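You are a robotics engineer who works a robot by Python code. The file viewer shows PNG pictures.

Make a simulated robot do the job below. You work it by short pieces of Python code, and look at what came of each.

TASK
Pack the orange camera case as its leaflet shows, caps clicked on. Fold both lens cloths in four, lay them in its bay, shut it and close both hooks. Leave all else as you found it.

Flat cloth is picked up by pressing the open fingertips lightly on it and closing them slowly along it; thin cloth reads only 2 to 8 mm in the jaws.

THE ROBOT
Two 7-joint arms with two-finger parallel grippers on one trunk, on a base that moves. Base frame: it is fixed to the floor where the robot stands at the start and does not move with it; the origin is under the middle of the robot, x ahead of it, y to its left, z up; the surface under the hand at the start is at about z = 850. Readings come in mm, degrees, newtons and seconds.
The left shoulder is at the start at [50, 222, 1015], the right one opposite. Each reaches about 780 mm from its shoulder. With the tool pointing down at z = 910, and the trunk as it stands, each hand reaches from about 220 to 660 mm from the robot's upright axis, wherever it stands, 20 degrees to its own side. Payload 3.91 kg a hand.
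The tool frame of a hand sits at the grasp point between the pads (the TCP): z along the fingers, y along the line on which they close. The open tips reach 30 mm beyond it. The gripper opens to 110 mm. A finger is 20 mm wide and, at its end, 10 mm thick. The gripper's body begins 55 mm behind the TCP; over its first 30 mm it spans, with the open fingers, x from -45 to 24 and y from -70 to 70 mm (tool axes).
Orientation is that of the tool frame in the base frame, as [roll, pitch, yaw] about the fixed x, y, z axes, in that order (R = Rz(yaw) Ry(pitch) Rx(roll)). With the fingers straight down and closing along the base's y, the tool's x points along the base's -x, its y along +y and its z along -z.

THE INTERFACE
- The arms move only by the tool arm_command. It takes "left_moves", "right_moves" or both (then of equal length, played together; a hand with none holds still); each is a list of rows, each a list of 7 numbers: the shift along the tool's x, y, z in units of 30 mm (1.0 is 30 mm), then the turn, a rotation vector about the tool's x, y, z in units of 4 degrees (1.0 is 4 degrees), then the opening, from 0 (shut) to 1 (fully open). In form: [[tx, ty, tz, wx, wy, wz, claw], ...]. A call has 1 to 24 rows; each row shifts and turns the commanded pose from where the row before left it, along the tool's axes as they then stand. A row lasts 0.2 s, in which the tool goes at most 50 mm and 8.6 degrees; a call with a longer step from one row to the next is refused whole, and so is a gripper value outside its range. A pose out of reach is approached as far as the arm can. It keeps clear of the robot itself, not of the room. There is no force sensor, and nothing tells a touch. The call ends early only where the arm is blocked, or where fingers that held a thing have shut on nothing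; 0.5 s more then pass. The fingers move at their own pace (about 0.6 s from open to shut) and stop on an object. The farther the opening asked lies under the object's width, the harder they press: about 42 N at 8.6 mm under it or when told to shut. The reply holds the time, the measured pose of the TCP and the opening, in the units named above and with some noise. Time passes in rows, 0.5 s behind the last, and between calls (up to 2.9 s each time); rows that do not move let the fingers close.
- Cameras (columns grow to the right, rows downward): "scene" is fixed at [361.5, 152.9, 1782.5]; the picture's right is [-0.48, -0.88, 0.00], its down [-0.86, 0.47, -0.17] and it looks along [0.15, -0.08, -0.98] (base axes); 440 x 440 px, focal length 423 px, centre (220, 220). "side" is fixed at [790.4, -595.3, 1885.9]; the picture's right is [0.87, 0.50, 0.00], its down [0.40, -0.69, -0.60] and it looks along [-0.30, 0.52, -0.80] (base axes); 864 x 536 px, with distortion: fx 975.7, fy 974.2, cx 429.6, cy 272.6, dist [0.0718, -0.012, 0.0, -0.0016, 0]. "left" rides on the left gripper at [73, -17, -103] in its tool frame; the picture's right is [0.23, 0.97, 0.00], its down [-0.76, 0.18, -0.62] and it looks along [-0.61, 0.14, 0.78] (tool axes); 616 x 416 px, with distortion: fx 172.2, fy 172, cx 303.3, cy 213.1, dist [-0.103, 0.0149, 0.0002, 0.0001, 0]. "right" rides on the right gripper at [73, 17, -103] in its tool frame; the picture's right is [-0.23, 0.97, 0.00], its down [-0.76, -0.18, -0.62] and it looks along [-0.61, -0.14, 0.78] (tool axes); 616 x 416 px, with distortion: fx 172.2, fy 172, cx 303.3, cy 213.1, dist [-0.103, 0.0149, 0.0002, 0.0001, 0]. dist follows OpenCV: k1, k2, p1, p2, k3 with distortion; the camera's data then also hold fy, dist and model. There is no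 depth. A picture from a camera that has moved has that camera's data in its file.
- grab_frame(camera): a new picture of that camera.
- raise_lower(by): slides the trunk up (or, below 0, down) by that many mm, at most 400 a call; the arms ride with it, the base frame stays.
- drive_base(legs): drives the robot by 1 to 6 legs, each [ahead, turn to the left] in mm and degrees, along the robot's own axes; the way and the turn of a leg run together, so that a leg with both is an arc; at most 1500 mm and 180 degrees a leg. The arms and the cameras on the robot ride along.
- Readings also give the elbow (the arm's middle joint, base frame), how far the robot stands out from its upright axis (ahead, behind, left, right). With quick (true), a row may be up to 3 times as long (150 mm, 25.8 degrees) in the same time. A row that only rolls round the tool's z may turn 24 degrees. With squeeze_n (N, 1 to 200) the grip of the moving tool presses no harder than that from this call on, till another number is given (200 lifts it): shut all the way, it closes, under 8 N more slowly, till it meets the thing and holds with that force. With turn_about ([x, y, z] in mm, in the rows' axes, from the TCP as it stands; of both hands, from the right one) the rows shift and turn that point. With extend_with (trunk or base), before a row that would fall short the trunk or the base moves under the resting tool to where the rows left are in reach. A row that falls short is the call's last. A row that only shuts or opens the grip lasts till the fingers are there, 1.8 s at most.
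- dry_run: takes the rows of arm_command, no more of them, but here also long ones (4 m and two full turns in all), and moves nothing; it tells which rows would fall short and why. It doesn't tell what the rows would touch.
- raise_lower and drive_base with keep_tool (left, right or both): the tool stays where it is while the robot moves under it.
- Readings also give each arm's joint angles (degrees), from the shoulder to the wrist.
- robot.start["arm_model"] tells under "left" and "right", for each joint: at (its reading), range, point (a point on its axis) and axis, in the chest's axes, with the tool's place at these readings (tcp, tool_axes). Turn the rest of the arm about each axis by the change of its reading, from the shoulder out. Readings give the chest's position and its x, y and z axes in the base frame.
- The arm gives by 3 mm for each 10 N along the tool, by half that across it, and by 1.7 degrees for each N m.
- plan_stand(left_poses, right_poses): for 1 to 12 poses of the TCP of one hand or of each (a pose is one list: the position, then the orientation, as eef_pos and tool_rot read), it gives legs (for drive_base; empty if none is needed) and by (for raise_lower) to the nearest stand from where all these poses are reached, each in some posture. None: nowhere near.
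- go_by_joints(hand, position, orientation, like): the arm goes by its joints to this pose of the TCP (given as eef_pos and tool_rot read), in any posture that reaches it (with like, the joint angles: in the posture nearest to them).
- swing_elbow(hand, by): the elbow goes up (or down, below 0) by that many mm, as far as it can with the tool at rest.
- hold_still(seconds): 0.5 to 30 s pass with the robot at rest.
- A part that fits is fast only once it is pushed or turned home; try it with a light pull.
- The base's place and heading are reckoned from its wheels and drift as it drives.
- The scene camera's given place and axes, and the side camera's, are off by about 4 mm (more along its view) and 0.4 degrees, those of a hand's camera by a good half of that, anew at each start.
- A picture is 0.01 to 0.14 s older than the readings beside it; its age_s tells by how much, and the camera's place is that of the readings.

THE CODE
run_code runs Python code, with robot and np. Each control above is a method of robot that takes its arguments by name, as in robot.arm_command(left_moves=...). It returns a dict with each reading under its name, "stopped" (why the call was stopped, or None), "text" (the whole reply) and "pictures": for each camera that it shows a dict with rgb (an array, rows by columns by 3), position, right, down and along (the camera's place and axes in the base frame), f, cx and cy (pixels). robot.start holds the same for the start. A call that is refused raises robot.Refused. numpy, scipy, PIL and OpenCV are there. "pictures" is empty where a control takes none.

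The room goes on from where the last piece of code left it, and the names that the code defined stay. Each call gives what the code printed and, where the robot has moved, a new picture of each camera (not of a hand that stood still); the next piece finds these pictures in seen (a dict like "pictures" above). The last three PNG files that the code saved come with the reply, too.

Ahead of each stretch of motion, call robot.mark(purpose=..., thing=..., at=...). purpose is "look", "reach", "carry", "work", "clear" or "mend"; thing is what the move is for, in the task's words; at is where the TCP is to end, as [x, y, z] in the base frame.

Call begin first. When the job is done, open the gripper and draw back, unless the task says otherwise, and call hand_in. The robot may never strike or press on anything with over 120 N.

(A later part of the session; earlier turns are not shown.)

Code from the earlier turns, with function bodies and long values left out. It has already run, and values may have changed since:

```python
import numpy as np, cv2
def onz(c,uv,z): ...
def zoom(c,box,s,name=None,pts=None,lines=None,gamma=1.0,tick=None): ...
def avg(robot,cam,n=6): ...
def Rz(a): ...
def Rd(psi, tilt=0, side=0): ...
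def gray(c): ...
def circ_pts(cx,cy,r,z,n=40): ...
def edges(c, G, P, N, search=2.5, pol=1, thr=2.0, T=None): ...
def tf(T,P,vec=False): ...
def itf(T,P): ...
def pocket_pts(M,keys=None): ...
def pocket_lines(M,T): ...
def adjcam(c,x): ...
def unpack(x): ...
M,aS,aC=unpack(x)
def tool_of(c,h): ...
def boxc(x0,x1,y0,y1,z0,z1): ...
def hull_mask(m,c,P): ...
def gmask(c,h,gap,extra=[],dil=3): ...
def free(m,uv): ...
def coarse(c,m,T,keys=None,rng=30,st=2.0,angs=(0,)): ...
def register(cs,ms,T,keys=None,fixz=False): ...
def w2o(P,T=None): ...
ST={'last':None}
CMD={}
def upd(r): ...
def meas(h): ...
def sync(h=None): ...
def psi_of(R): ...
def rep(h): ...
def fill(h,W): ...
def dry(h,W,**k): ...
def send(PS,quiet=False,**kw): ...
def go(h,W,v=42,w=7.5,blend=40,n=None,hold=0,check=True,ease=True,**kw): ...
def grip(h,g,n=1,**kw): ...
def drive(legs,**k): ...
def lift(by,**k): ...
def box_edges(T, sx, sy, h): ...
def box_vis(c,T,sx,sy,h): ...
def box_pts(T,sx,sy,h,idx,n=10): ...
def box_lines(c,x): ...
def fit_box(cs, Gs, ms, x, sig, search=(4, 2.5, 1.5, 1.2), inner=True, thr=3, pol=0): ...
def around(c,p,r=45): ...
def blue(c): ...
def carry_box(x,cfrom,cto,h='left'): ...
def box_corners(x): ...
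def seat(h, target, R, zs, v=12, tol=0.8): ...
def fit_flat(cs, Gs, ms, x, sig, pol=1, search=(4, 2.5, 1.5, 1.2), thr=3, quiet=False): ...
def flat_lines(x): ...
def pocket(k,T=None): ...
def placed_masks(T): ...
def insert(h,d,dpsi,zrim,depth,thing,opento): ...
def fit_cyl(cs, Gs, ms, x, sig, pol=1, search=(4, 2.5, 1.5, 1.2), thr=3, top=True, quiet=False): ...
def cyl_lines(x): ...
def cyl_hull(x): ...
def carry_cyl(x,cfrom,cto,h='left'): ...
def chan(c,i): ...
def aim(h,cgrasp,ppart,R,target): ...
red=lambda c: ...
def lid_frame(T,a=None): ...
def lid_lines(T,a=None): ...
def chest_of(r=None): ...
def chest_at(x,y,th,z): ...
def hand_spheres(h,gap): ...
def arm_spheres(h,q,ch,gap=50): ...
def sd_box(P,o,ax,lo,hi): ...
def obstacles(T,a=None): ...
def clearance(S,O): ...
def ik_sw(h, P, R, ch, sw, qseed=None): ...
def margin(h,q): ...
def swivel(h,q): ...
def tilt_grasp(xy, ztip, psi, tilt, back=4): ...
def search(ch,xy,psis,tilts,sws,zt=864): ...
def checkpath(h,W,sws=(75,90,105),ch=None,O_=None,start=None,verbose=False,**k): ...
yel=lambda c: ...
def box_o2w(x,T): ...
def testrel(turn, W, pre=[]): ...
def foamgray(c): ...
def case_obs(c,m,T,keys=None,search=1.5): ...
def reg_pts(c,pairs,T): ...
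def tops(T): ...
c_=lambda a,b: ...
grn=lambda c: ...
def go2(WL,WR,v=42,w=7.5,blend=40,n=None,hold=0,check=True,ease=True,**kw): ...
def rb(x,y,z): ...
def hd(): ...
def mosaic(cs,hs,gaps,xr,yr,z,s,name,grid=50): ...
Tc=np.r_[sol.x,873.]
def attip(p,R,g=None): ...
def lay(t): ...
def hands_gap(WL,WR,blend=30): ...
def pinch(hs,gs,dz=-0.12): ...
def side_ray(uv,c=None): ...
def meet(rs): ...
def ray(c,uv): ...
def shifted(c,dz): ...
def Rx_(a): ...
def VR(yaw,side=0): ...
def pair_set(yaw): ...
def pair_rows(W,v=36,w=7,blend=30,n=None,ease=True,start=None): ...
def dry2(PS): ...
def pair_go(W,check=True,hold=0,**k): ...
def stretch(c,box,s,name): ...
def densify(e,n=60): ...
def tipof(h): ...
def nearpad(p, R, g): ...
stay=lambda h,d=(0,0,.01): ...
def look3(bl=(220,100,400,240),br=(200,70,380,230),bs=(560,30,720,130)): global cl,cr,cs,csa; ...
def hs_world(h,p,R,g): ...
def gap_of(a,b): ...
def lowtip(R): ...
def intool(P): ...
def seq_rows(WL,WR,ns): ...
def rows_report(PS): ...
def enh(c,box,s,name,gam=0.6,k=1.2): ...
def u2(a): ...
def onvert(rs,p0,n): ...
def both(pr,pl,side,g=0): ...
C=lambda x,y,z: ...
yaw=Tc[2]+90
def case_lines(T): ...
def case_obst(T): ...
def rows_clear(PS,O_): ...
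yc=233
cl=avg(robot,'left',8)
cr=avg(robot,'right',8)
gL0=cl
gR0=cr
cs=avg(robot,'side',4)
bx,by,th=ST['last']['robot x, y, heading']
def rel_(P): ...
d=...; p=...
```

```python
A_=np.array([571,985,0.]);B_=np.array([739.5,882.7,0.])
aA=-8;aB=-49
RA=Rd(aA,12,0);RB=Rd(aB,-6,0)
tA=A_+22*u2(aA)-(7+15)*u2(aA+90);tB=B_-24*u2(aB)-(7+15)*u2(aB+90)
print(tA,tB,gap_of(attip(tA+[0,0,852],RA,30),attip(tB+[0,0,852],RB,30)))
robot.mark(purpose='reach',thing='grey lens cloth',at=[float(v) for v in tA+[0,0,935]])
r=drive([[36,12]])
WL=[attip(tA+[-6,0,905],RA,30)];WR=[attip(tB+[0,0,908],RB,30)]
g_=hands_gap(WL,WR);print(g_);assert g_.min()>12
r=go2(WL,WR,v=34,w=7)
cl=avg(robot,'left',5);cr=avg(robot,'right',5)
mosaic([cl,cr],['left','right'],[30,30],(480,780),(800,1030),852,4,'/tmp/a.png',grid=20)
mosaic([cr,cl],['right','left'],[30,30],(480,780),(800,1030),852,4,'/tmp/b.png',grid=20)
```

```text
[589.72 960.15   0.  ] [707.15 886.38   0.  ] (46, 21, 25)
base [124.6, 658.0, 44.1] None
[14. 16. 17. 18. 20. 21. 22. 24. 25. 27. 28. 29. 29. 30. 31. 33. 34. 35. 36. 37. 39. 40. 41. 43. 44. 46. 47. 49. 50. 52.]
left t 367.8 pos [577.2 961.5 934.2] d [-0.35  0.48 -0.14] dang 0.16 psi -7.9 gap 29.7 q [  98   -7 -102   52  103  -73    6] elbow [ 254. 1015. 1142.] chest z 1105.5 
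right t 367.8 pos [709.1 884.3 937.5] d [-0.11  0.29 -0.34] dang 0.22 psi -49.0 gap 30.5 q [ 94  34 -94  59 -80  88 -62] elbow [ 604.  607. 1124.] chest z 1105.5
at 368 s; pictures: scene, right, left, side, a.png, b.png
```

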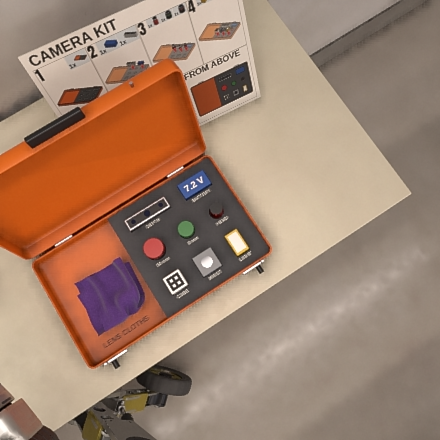

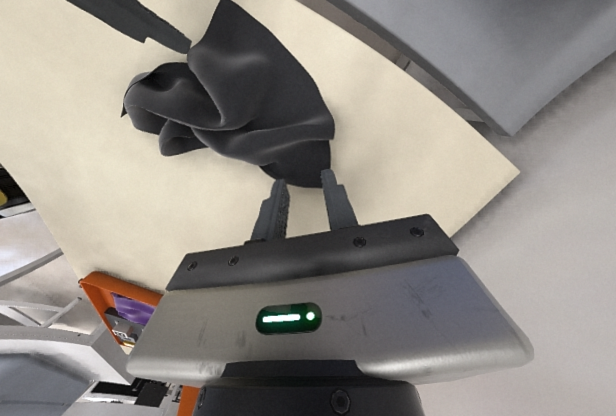

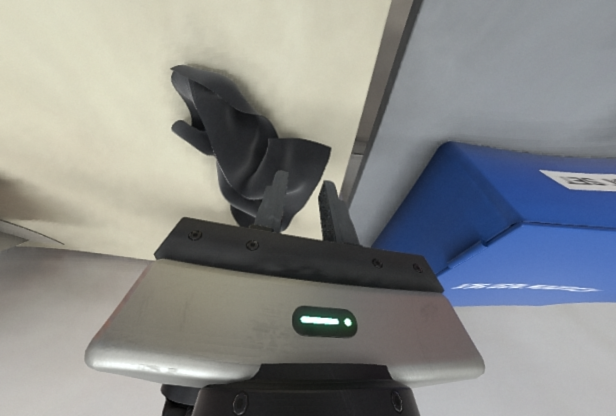

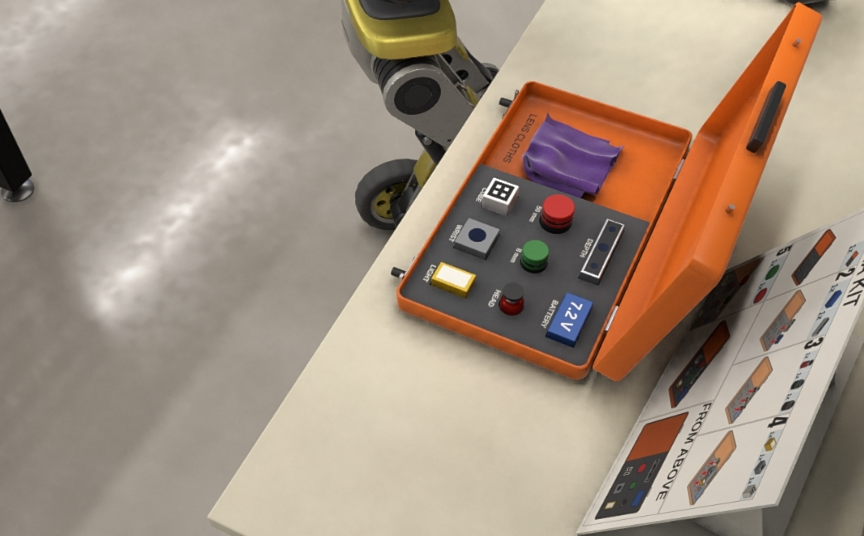

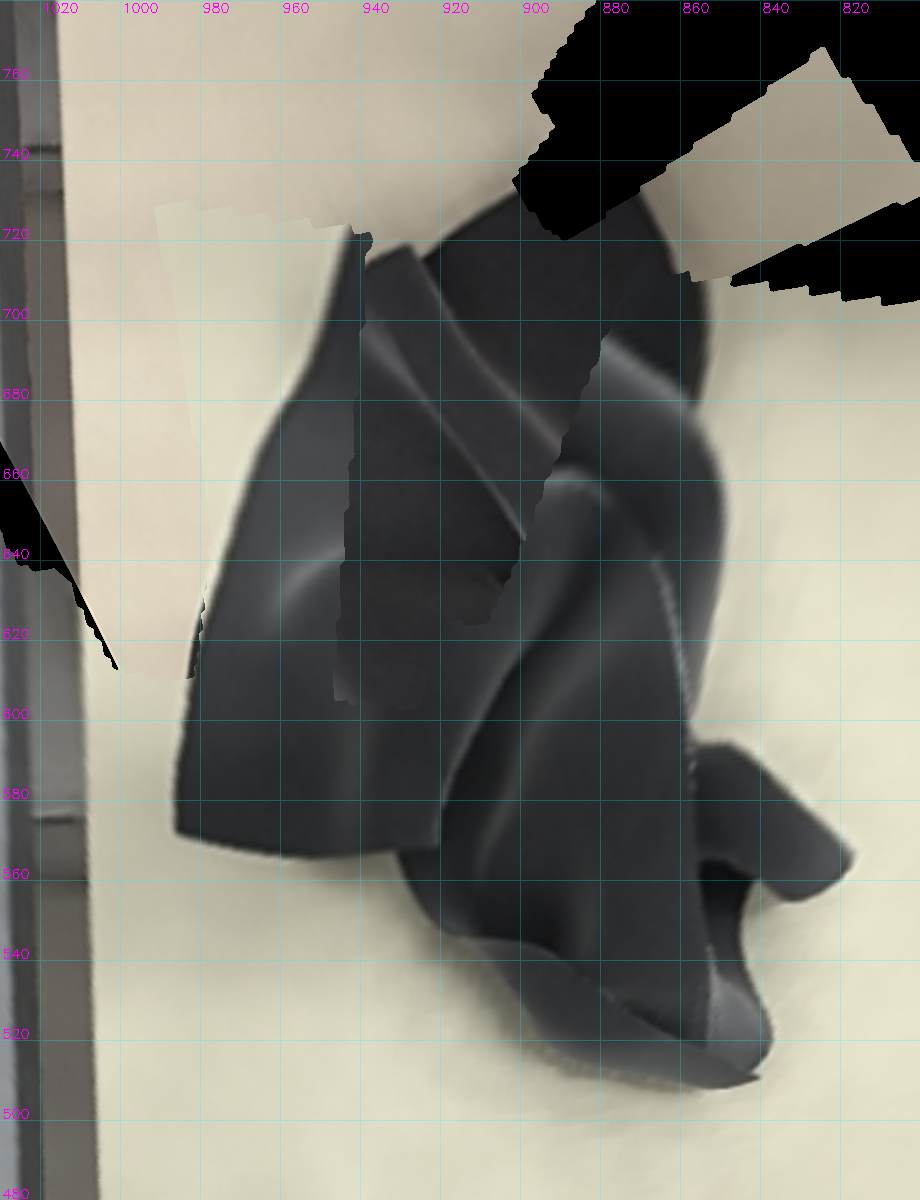

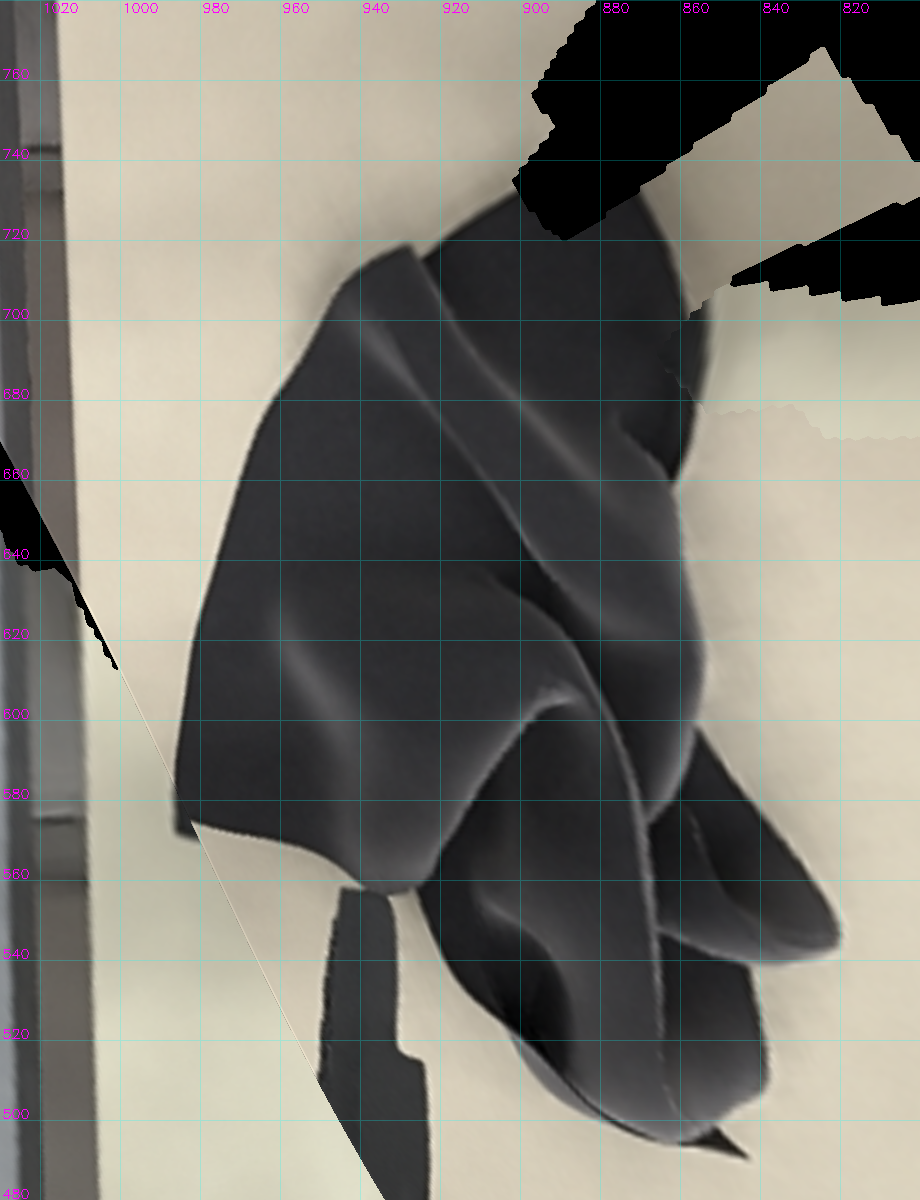

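```python
RA=Rd(-4,12,0);RB=Rd(-54,-3,0)
tA=np.array([593.5,985.3,851.3])-(8+16)*u2(86);tB=np.array([730,904,849.7])-(8+16)*u2(36)
WL=[attip(tA+[0,0,20],RA,32),attip(tA,RA,32)];WR=[attip(tB+[0,0,20],RB,32),attip(tB,RB,32)]
g_=hands_gap(WL,WR,blend=6);print(g_);assert g_.min()>12
robot.mark(purpose='reach',thing='grey lens cloth',at=[float(v) for v in WL[-1][0]])
r=go2(WL,WR,v=14,blend=6)
robot.mark(purpose='work',thing='grey lens cloth',at=[float(v) for v in WL[-1][0]])
r=pinch(['left','right'],[27,22,17,12,0],dz=0)
cl=avg(robot,'left',3);cr=avg(robot,'right',3)
enh(cl,(210,100,390,230),5,'/tmp/a.png',gam=0.5);enh(cr,(210,100,390,230),5,'/tmp/b.png',gam=0.5)
```

```text
[52. 52. 51. 51. 50. 50. 50. 49. 49. 49. 48. 48. 48. 47. 47. 47. 46. 46. 46. 46. 46. 45. 45. 45. 45. 45. 45. 45. 45. 45.]
left t 369.6 pos [585.5 961.8 883.2] d [-0.1   0.01  2.56] dang 0.20 psi -4.2 gap 29.7 q [  92  -10 -104   47   99  -69    8] elbow [ 264. 1004. 1110.] chest z 1105.5 
right t 369.6 pos [711.1 888.7 881.9] d [-0.41  0.08  2.24] dang 0.38 psi -54.1 gap 30.5 q [ 90  31 -97  58 -84  82 -56] elbow [ 602.  618. 1101.] chest z 1105.5 
left t 376.4 pos [586.  961.5 883.1] d [ 0.4  -0.29  2.46] dang 0.35 psi -4.2 gap 1.9 q [  92  -10 -104   47  100  -69    8] elbow [ 264. 1004. 1110.] chest z 1105.5 
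right t 376.4 pos [711.1 889.  881.9] d [-0.41  0.38  2.24] dang 0.28 psi -54.0 gap 1.1 q [ 90  31 -97  58 -84  82 -56] elbow [ 602.  618. 1101.] chest z 1105.5
at 376 s; pictures: scene, right, left, side, a.png, b.png
```

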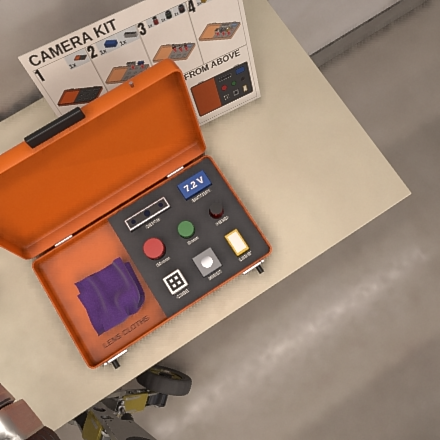

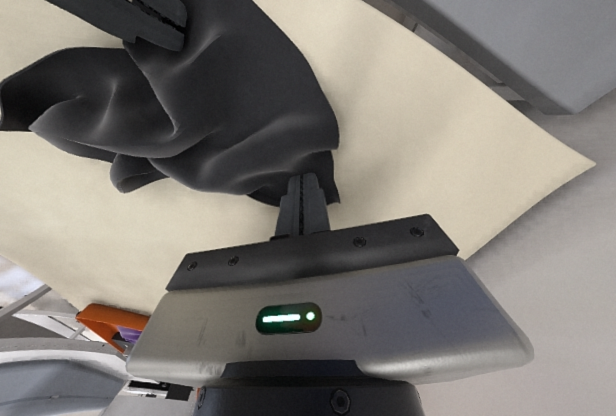

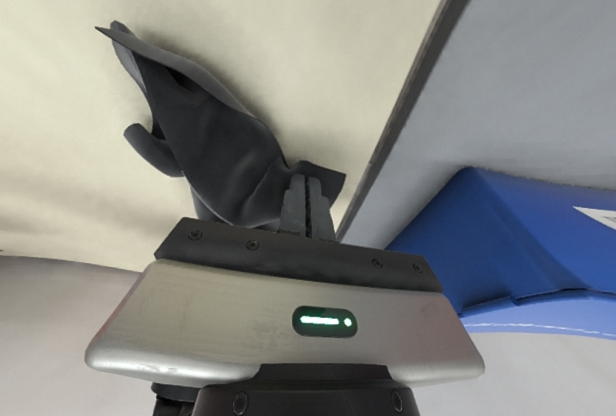

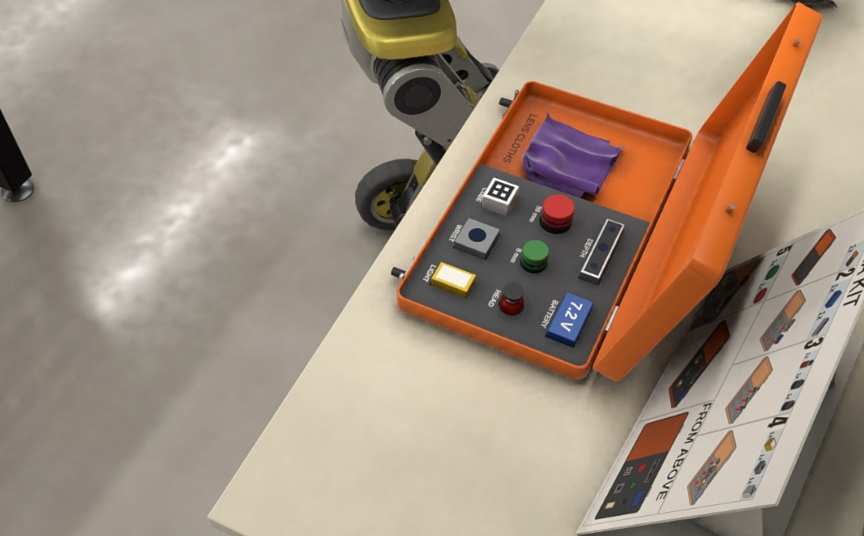

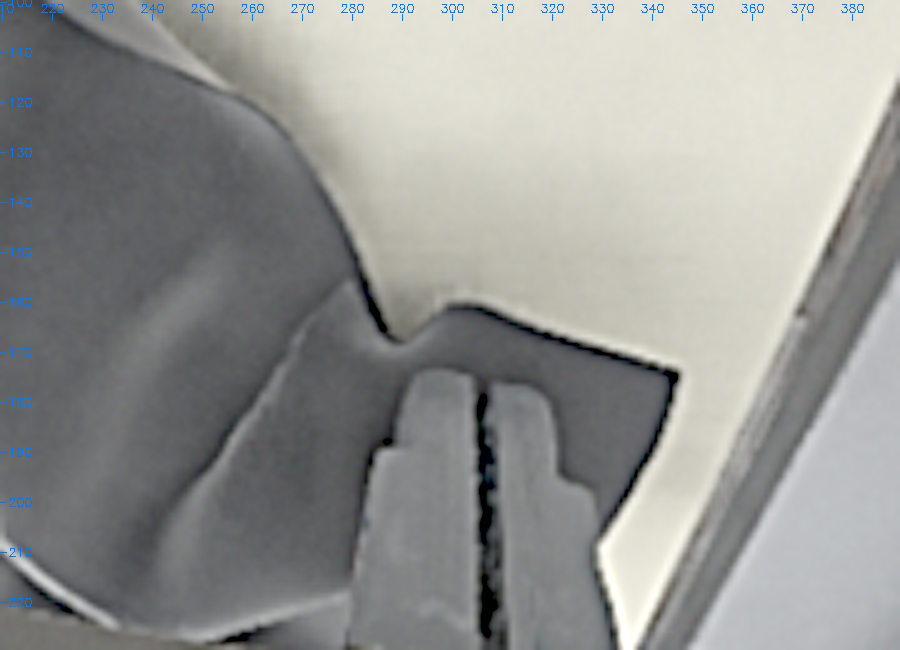

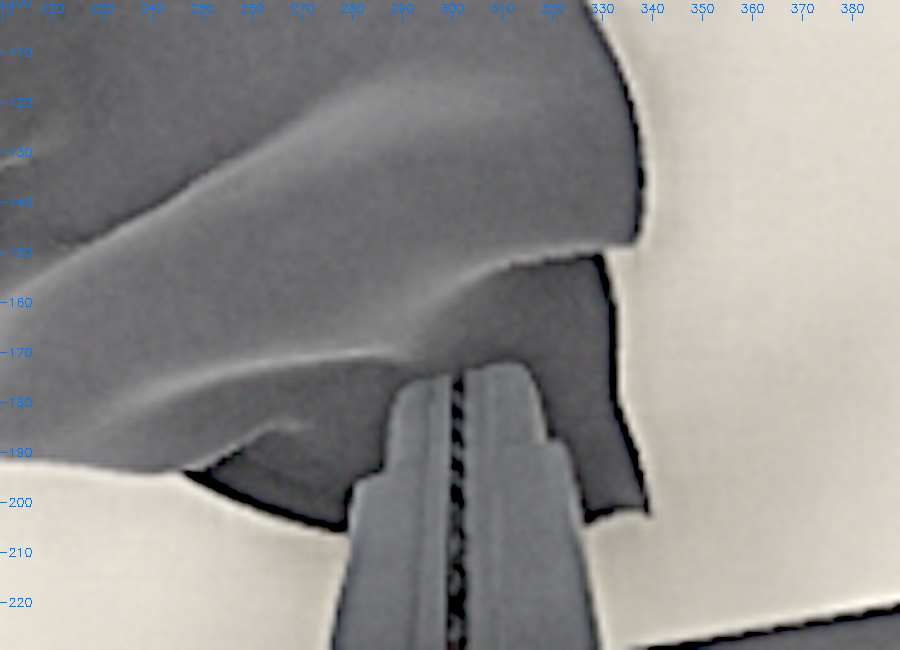

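```python
robot.mark(purpose='work',thing='grey lens cloth',at=[float(v) for v in CMD['left'][0]+[0,0,22]])
r=go2(stay('left',(0,0,22)),stay('right',(0,0,22)),v=9,check=False)
cl=avg(robot,'left',3);cr=avg(robot,'right',3)
enh(cl,(210,100,390,230),5,'/tmp/a.png',gam=0.5);enh(cr,(210,100,390,230),5,'/tmp/b.png',gam=0.5)
```

```text
left t 377.7 pos [585.6 961.9 902.3] d [-0.    0.11 -0.34] dang 0.32 psi -4.1 gap 0.0 q [  95  -10 -104   48  102  -70    8] elbow [ 263. 1005. 1124.] chest z 1105.2 
right t 377.7 pos [711.3 889.1 901.6] d [-0.21  0.48 -0.06] dang 0.30 psi -54.0 gap 0.0 q [ 92  31 -98  58 -83  84 -56] elbow [ 602.  618. 1113.] chest z 1105.2
at 378 s; pictures: scene, right, left, side, a.png, b.png
```

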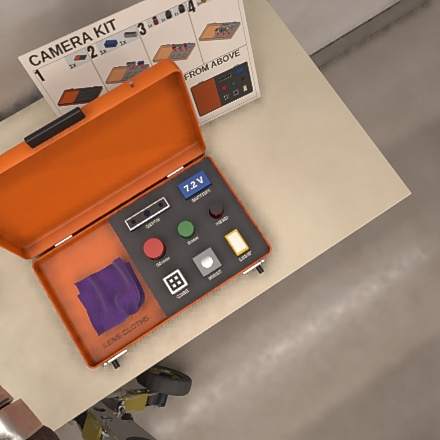

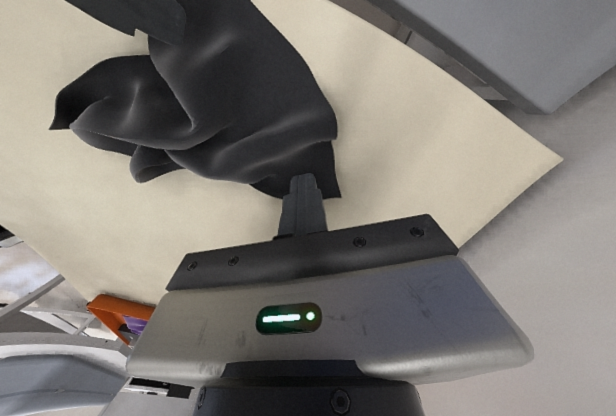

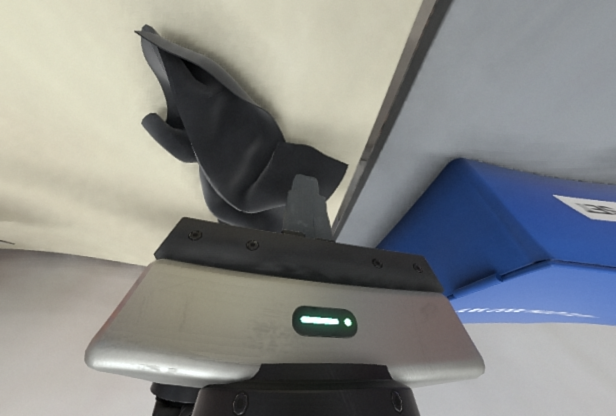

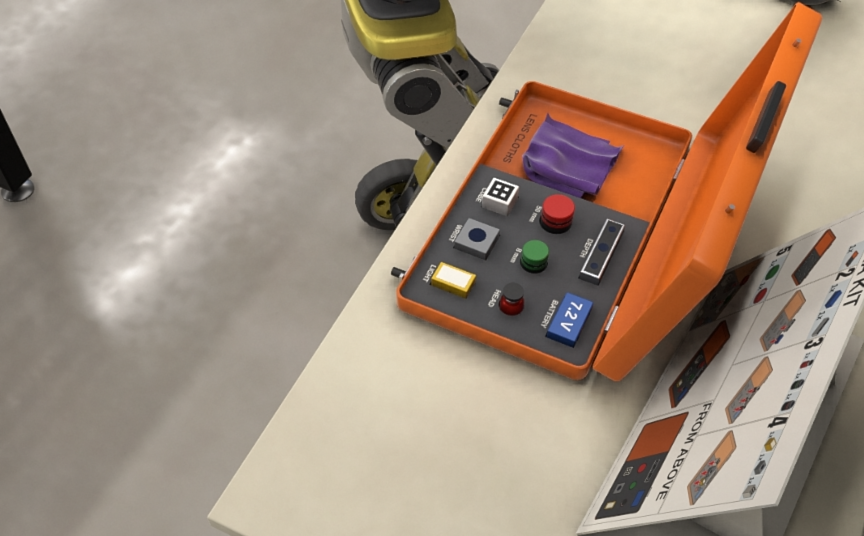

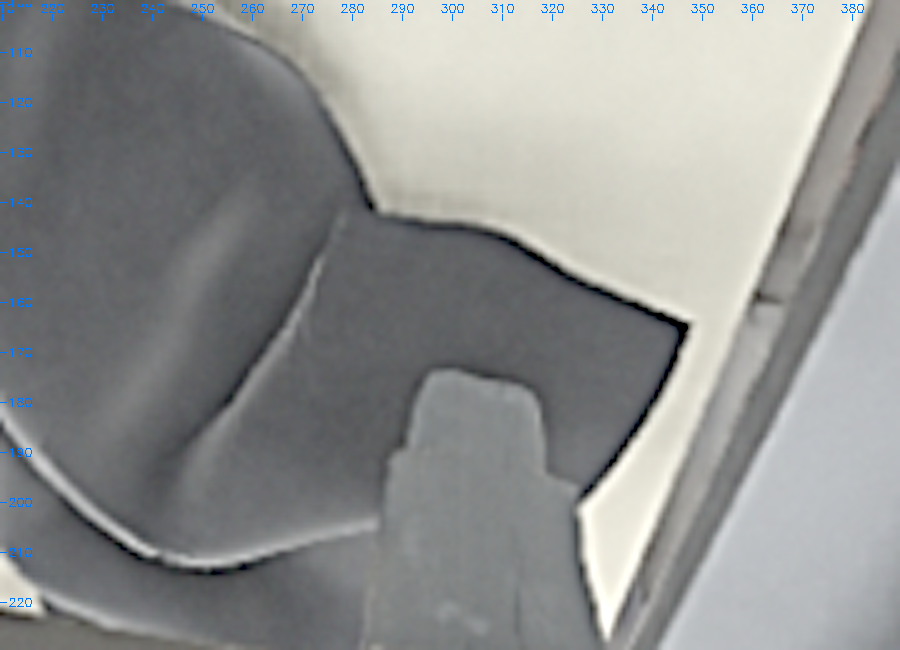

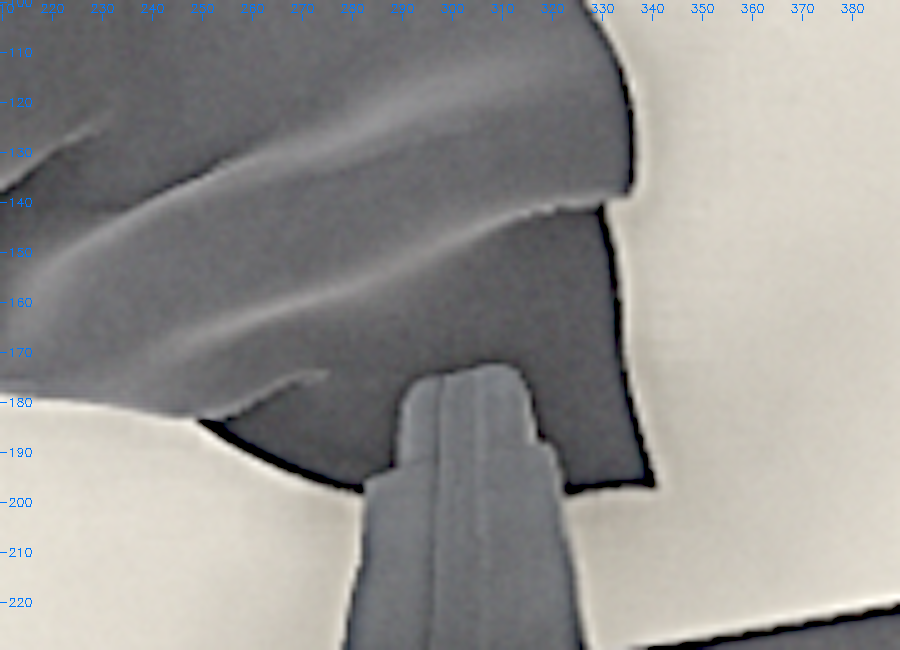

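```python
print('A',onz(cl,(348,163),851).round(1),[onz(cl,u,851).round(1).tolist() for u in ((340,181),(326,199),(322,153),(305,143))])
print('B',onz(cr,(341,197),851).round(1),onz(cr,(341,197),858).round(1),[onz(cr,u,851).round(1).tolist() for u in ((336,178),(332,150),(323,198),(282,198),(265,193),(250,183))])
mosaic([cl,cr],['left','right'],[0,0],(540,640),(920,1030),851,8,'/tmp/a.png',grid=10)
mosaic([cr,cl],['right','left'],[0,0],(680,770),(830,940),851,8,'/tmp/b.png',grid=10)
```

```text
A [574.6 999.3 851. ] [[596.4, 998.6, 851.0], [624.2, 991.3, 851.0], [569.3, 973.7, 851.0], [562.8, 957.5, 851.0]]
B [756.1 884.3 851. ] [752.9 887.4 858. ] [[740.7, 901.2, 851.0], [724.2, 923.9, 851.0], [739.2, 875.6, 851.0], [699.4, 858.4, 851.0], [681.0, 857.2, 851.0], [663.6, 862.4, 851.0]]
at 378 s; pictures: a.png, b.png
```

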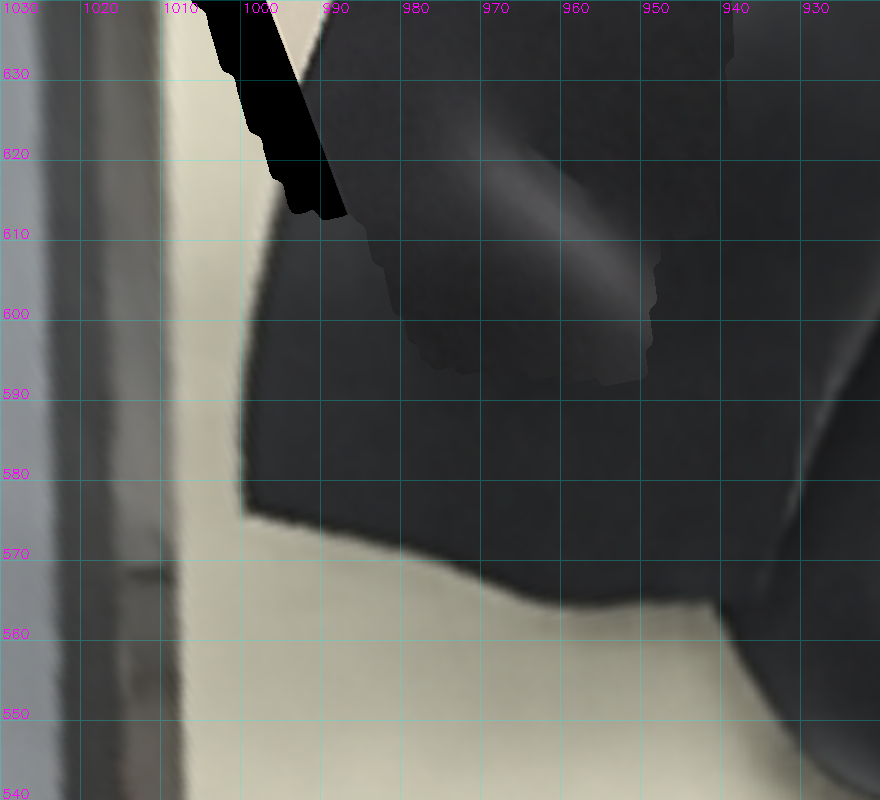

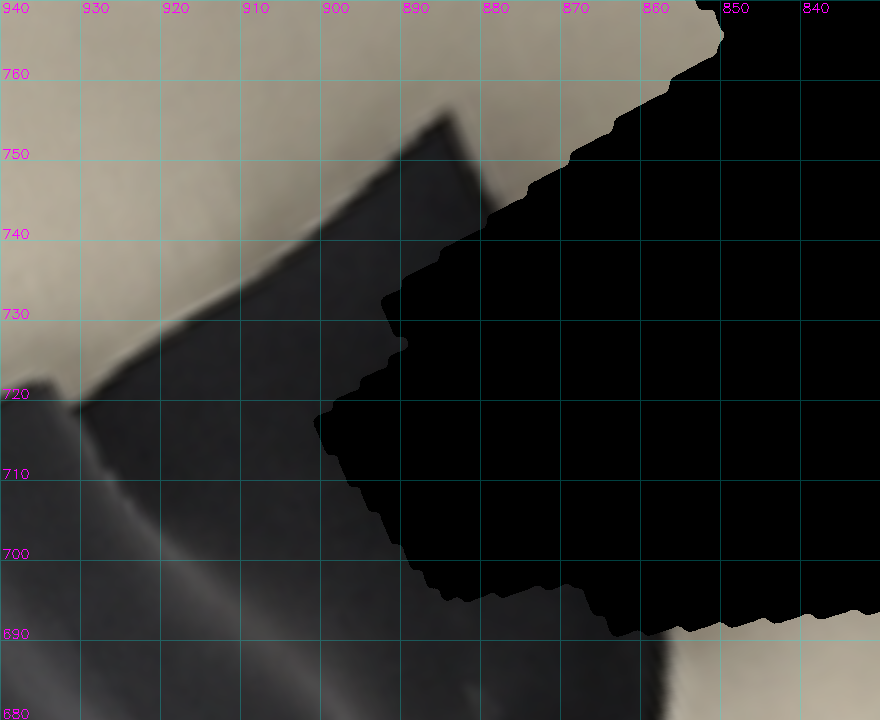

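```python
robot.mark(purpose='mend',thing='grey lens cloth',at=[584,989,905])
r=robot.drive_base(legs=[[6,-7]],keep_tool='both');print(r['stopped'],r['robot x, y, heading'])
import dis
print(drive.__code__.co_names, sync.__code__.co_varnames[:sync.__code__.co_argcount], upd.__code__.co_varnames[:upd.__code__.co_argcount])
upd(r)
for h in ('left','right'):
    p,R,g=meas(h);print(h,(p-CMD[h][0]).round(1))
```

```text
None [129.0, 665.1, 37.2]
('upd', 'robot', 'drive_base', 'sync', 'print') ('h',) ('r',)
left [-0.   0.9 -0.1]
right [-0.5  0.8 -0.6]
at 380 s; pictures: scene, side
```

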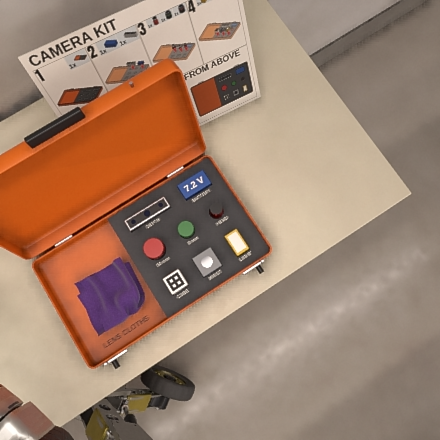

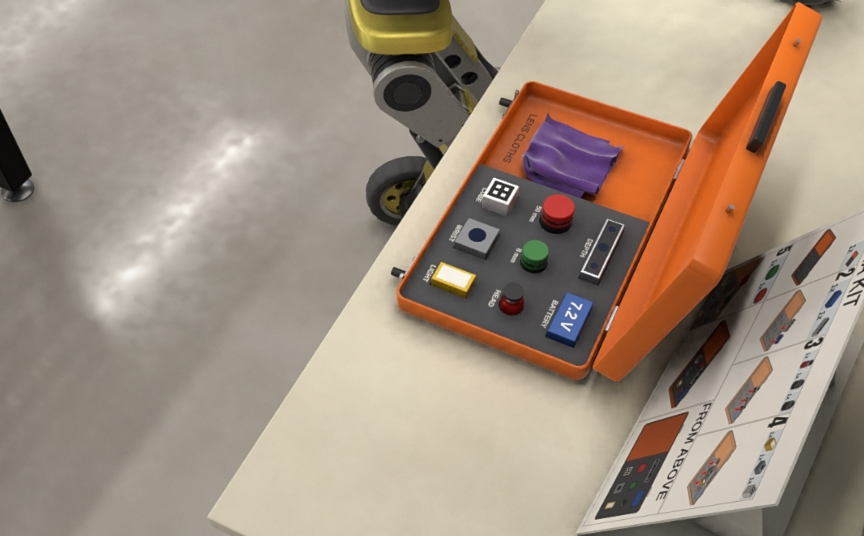

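```python
sync('left');sync('right')
print('bag corner',meet([ray(cl,(458,158)),ray(gL0,(541,42))]),onz(gL0,(541,42),850).round(),onz(gL0,(500,178),850).round(),onz(gR0,(573,68),850).round(),onz(gR0,(505,0),850).round())
print(meet([ray(cl,(546,262)),ray(gL0,(600,20))]))
RA=Rd(-51,-1,0);RB=Rd(-12,13,0)
tA=np.array([575.5,999.5,848.8])+13*u2(-51);tB=np.array([753,886.5,851.0])+14*u2(168)
WL=[attip(tA+[0,0,24],RA,60)];WR=[attip(tB+[0,0,30],RB,52)]
S_=hs_world('left',*attip(tA,RA,60));print('max y of left hand',(S_[:,1]+S_[:,3]).max())
g_=hands_gap(WL+[attip(tA,RA,60)],WR+[attip(tB,RB,52)],blend=6);print(g_)
print(dry('left',WL+[attip(tA,RA,60)]),dry('right',WR+[attip(tB,RB,52)]))
```

```text
bag corner (array([ 583.1, 1192. ,  760.1]), [0.1, 0.1]) [ 537. 1084.  850.] [ 773. 1094.  850.] [ 804. 1090.  850.] [ 644. 1082.  850.]
(array([475.8, 928.1, 993.9]), [5.9, 5.9])
max y of left hand 1059.4351052546137
[44. 42. 39. 37. 34. 32. 29. 27. 25. 23. 20. 18. 17. 15. 13. 12. 10.  9.  8.  7.  7.  6.  6.  6.  6.  6.  7.  7.  7.  7.]
dry: every row is in reach
dry: every row is in reach
True True
at 380 s; pictures: scene, side
```

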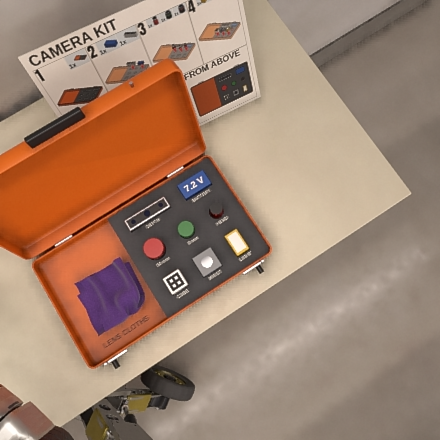

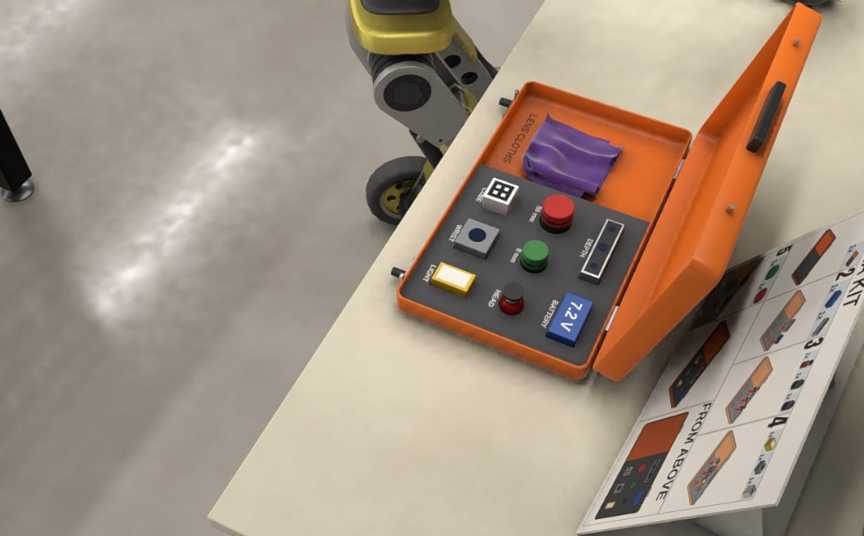

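```python
RB=Rd(-8,5,0);tB[2]=849.7
WL=[attip(tA+[0,0,22],RA,60)];WR=[attip(tB+[0,0,30],RB,52)]
g_=hands_gap(WL+[attip(tA,RA,60)],WR+[attip(tB,RB,52)],blend=6);print(g_);assert g_.min()>18
assert dry('right',WR+[attip(tB,RB,52)])
robot.mark(purpose='mend',thing='grey lens cloth',at=[float(v) for v in tA+[0,0,30]])
r=go2(WL,WR,v=20,w=8)
cl=avg(robot,'left',4);cr=avg(robot,'right',4)
def padpts(t,R,g): return np.array([np.array([t[0],t[1],850.5])+sx*10*R[:,0]*[1,1,0]+sy*g/2*R[:,1] for sx in(-1,1) for sy in(-1,1)])
zoom(cl,(230,100,390,230),6,'/tmp/a.png',pts=padpts(tA,RA,60),gamma=0.6);zoom(cr,(230,100,390,230),6,'/tmp/b.png',pts=padpts(tB,RB,52),gamma=0.6)
```

```text
[44. 42. 40. 38. 37. 35. 33. 31. 30. 29. 27. 26. 25. 24. 23. 23. 22. 22. 22. 22. 22. 23. 23. 24. 25. 26. 27. 26. 26. 26.]
dry: every row is in reach
left t 382.0 pos [584.  988.4 901. ] d [-0.01 -0.59  0.2 ] dang 0.30 psi -51.2 gap 59.9 q [  93   -6 -102   40  101  -85  -43] elbow [ 300. 1007. 1117.] chest z 1105.9 
right t 382.0 pos [736.8 889.2 909.3] d [ 0.08 -0.57 -0.29] dang 0.29 psi -8.2 gap 52.1 q [  92   15  -98   41  -87   85 -109] elbow [ 572.  645. 1114.] chest z 1105.9
at 382 s; pictures: scene, right, left, side, a.png, b.png
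```

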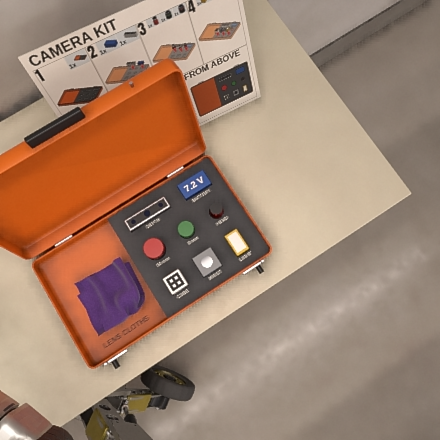

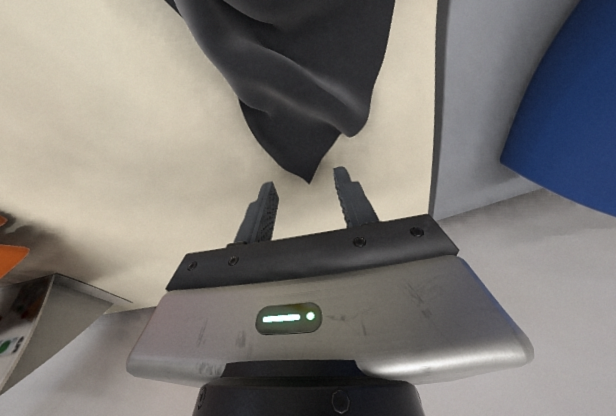

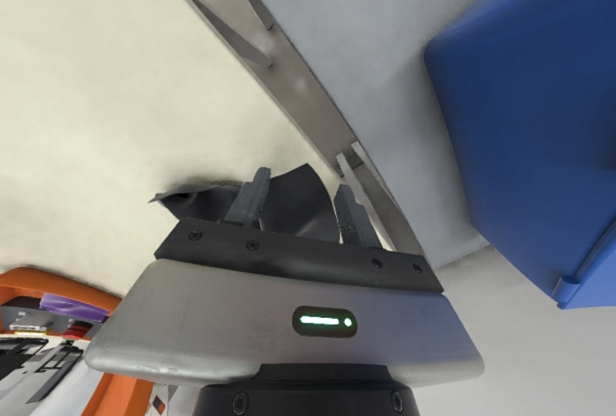

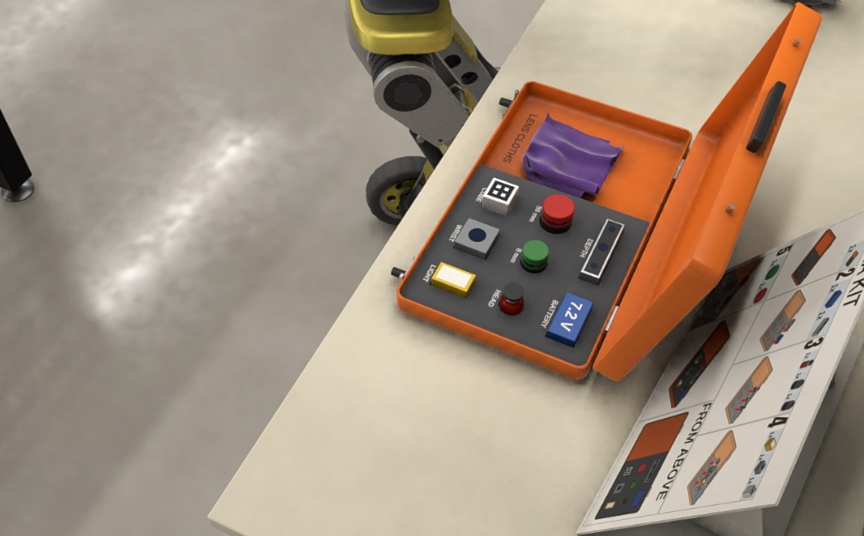

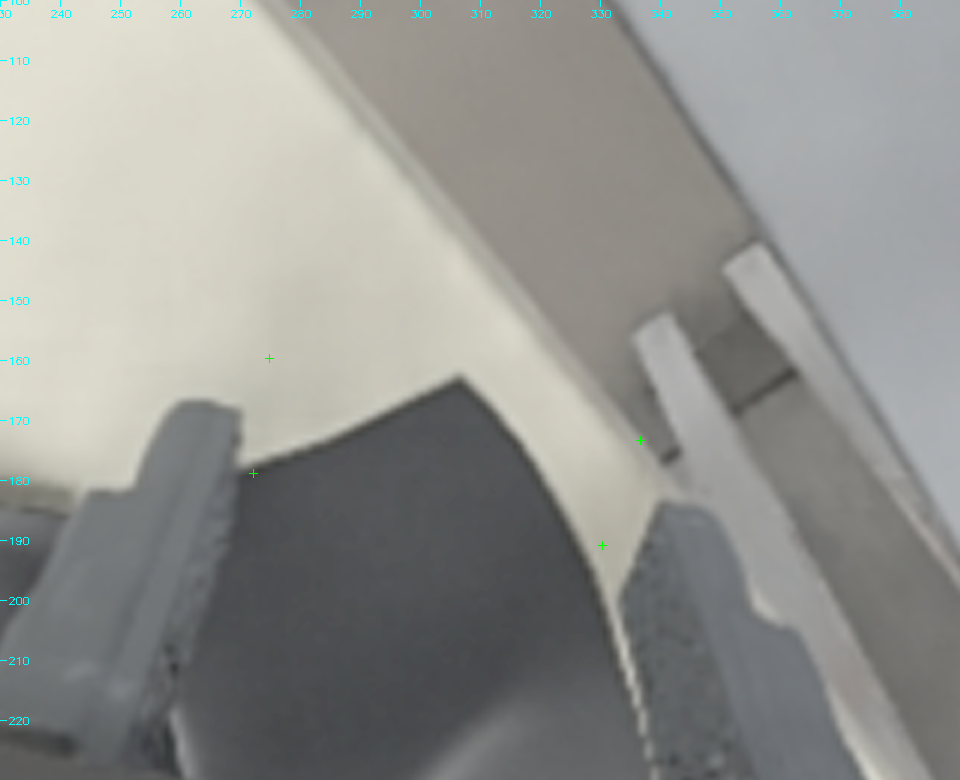

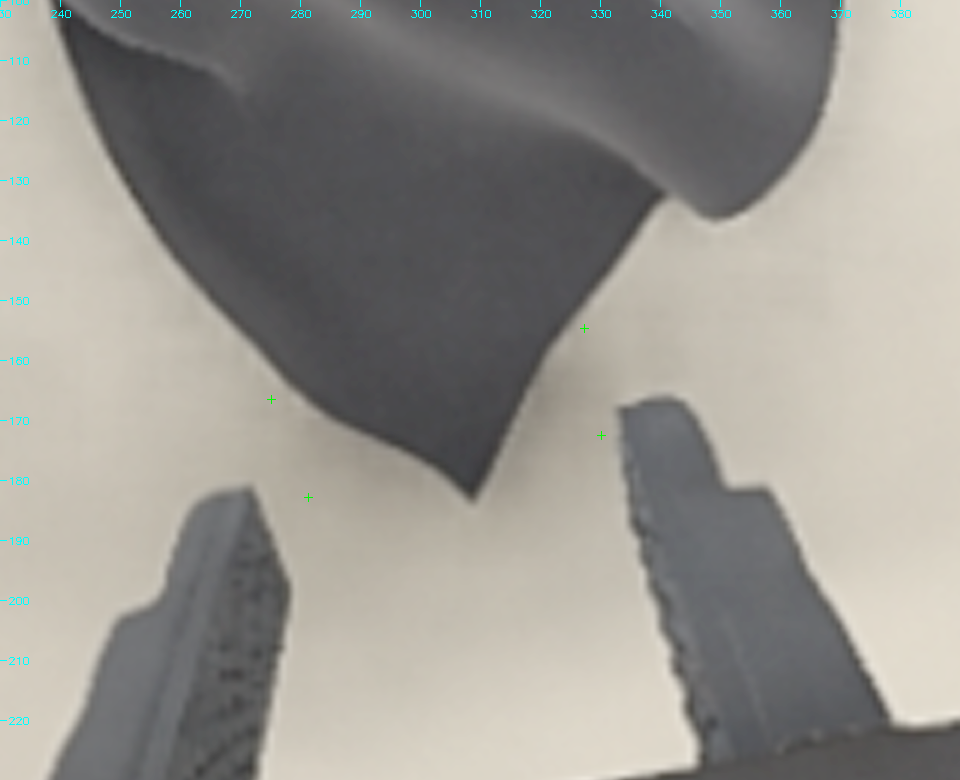

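```python
pB=np.array([756.1,884.3,851]);dB=np.array([752.9,887.4,858])-pB
Bm=meet([(pB,dB/np.linalg.norm(dB)),ray(cr,(308.5,183.5))]);print(Bm)
tB=tB+3*u2(170)
robot.mark(purpose='reach',thing='grey lens cloth',at=[float(v) for v in tA+[0,0,30]])
r=go2([attip(tA+[0,0,10],RA,65),attip(tA,RA,65)],[attip(tB+[0,0,14],RB,59),attip(tB,RB,59)],v=9,blend=4,check=False)
robot.mark(purpose='work',thing='grey lens cloth',at=[float(v) for v in tA+[0,0,30]])
r=pinch(['left','right'],[50,40,30,20,10,0],dz=0)
cl=avg(robot,'left',3);cr=avg(robot,'right',3)
enh(cl,(210,100,390,230),5,'/tmp/a.png',gam=0.5);enh(cr,(210,100,390,230),5,'/tmp/b.png',gam=0.5)
```

```text
(array([749.2, 890.8, 864.3]), [0.8, 0.8])
left t 383.6 pos [584.  988.7 881.4] d [-0.01 -0.29  2.6 ] dang 0.37 psi -51.1 gap 65.9 q [  92   -6 -106   39  103  -82  -44] elbow [ 301. 1005. 1109.] chest z 1105.3 
right t 383.6 pos [733.8 889.8 880.9] d [ 0.04 -0.5   1.31] dang 0.14 psi -8.1 gap 59.9 q [  89   15  -99   42  -88   82 -108] elbow [ 572.  645. 1099.] chest z 1105.3 
left t 395.4 pos [584.2 988.4 881.7] d [ 0.19 -0.59  2.9 ] dang 0.38 psi -51.1 gap 2.2 q [  92   -6 -106   40  103  -82  -43] elbow [ 301. 1005. 1110.] chest z 1105.3 
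right t 395.4 pos [732.9 889.8 880.9] d [-0.86 -0.5   1.31] dang 0.17 psi -8.1 gap 2.2 q [  90   15  -99   42  -88   82 -108] elbow [ 572.  644. 1100.] chest z 1105.3
at 395 s; pictures: scene, right, left, side, a.png, b.png
```

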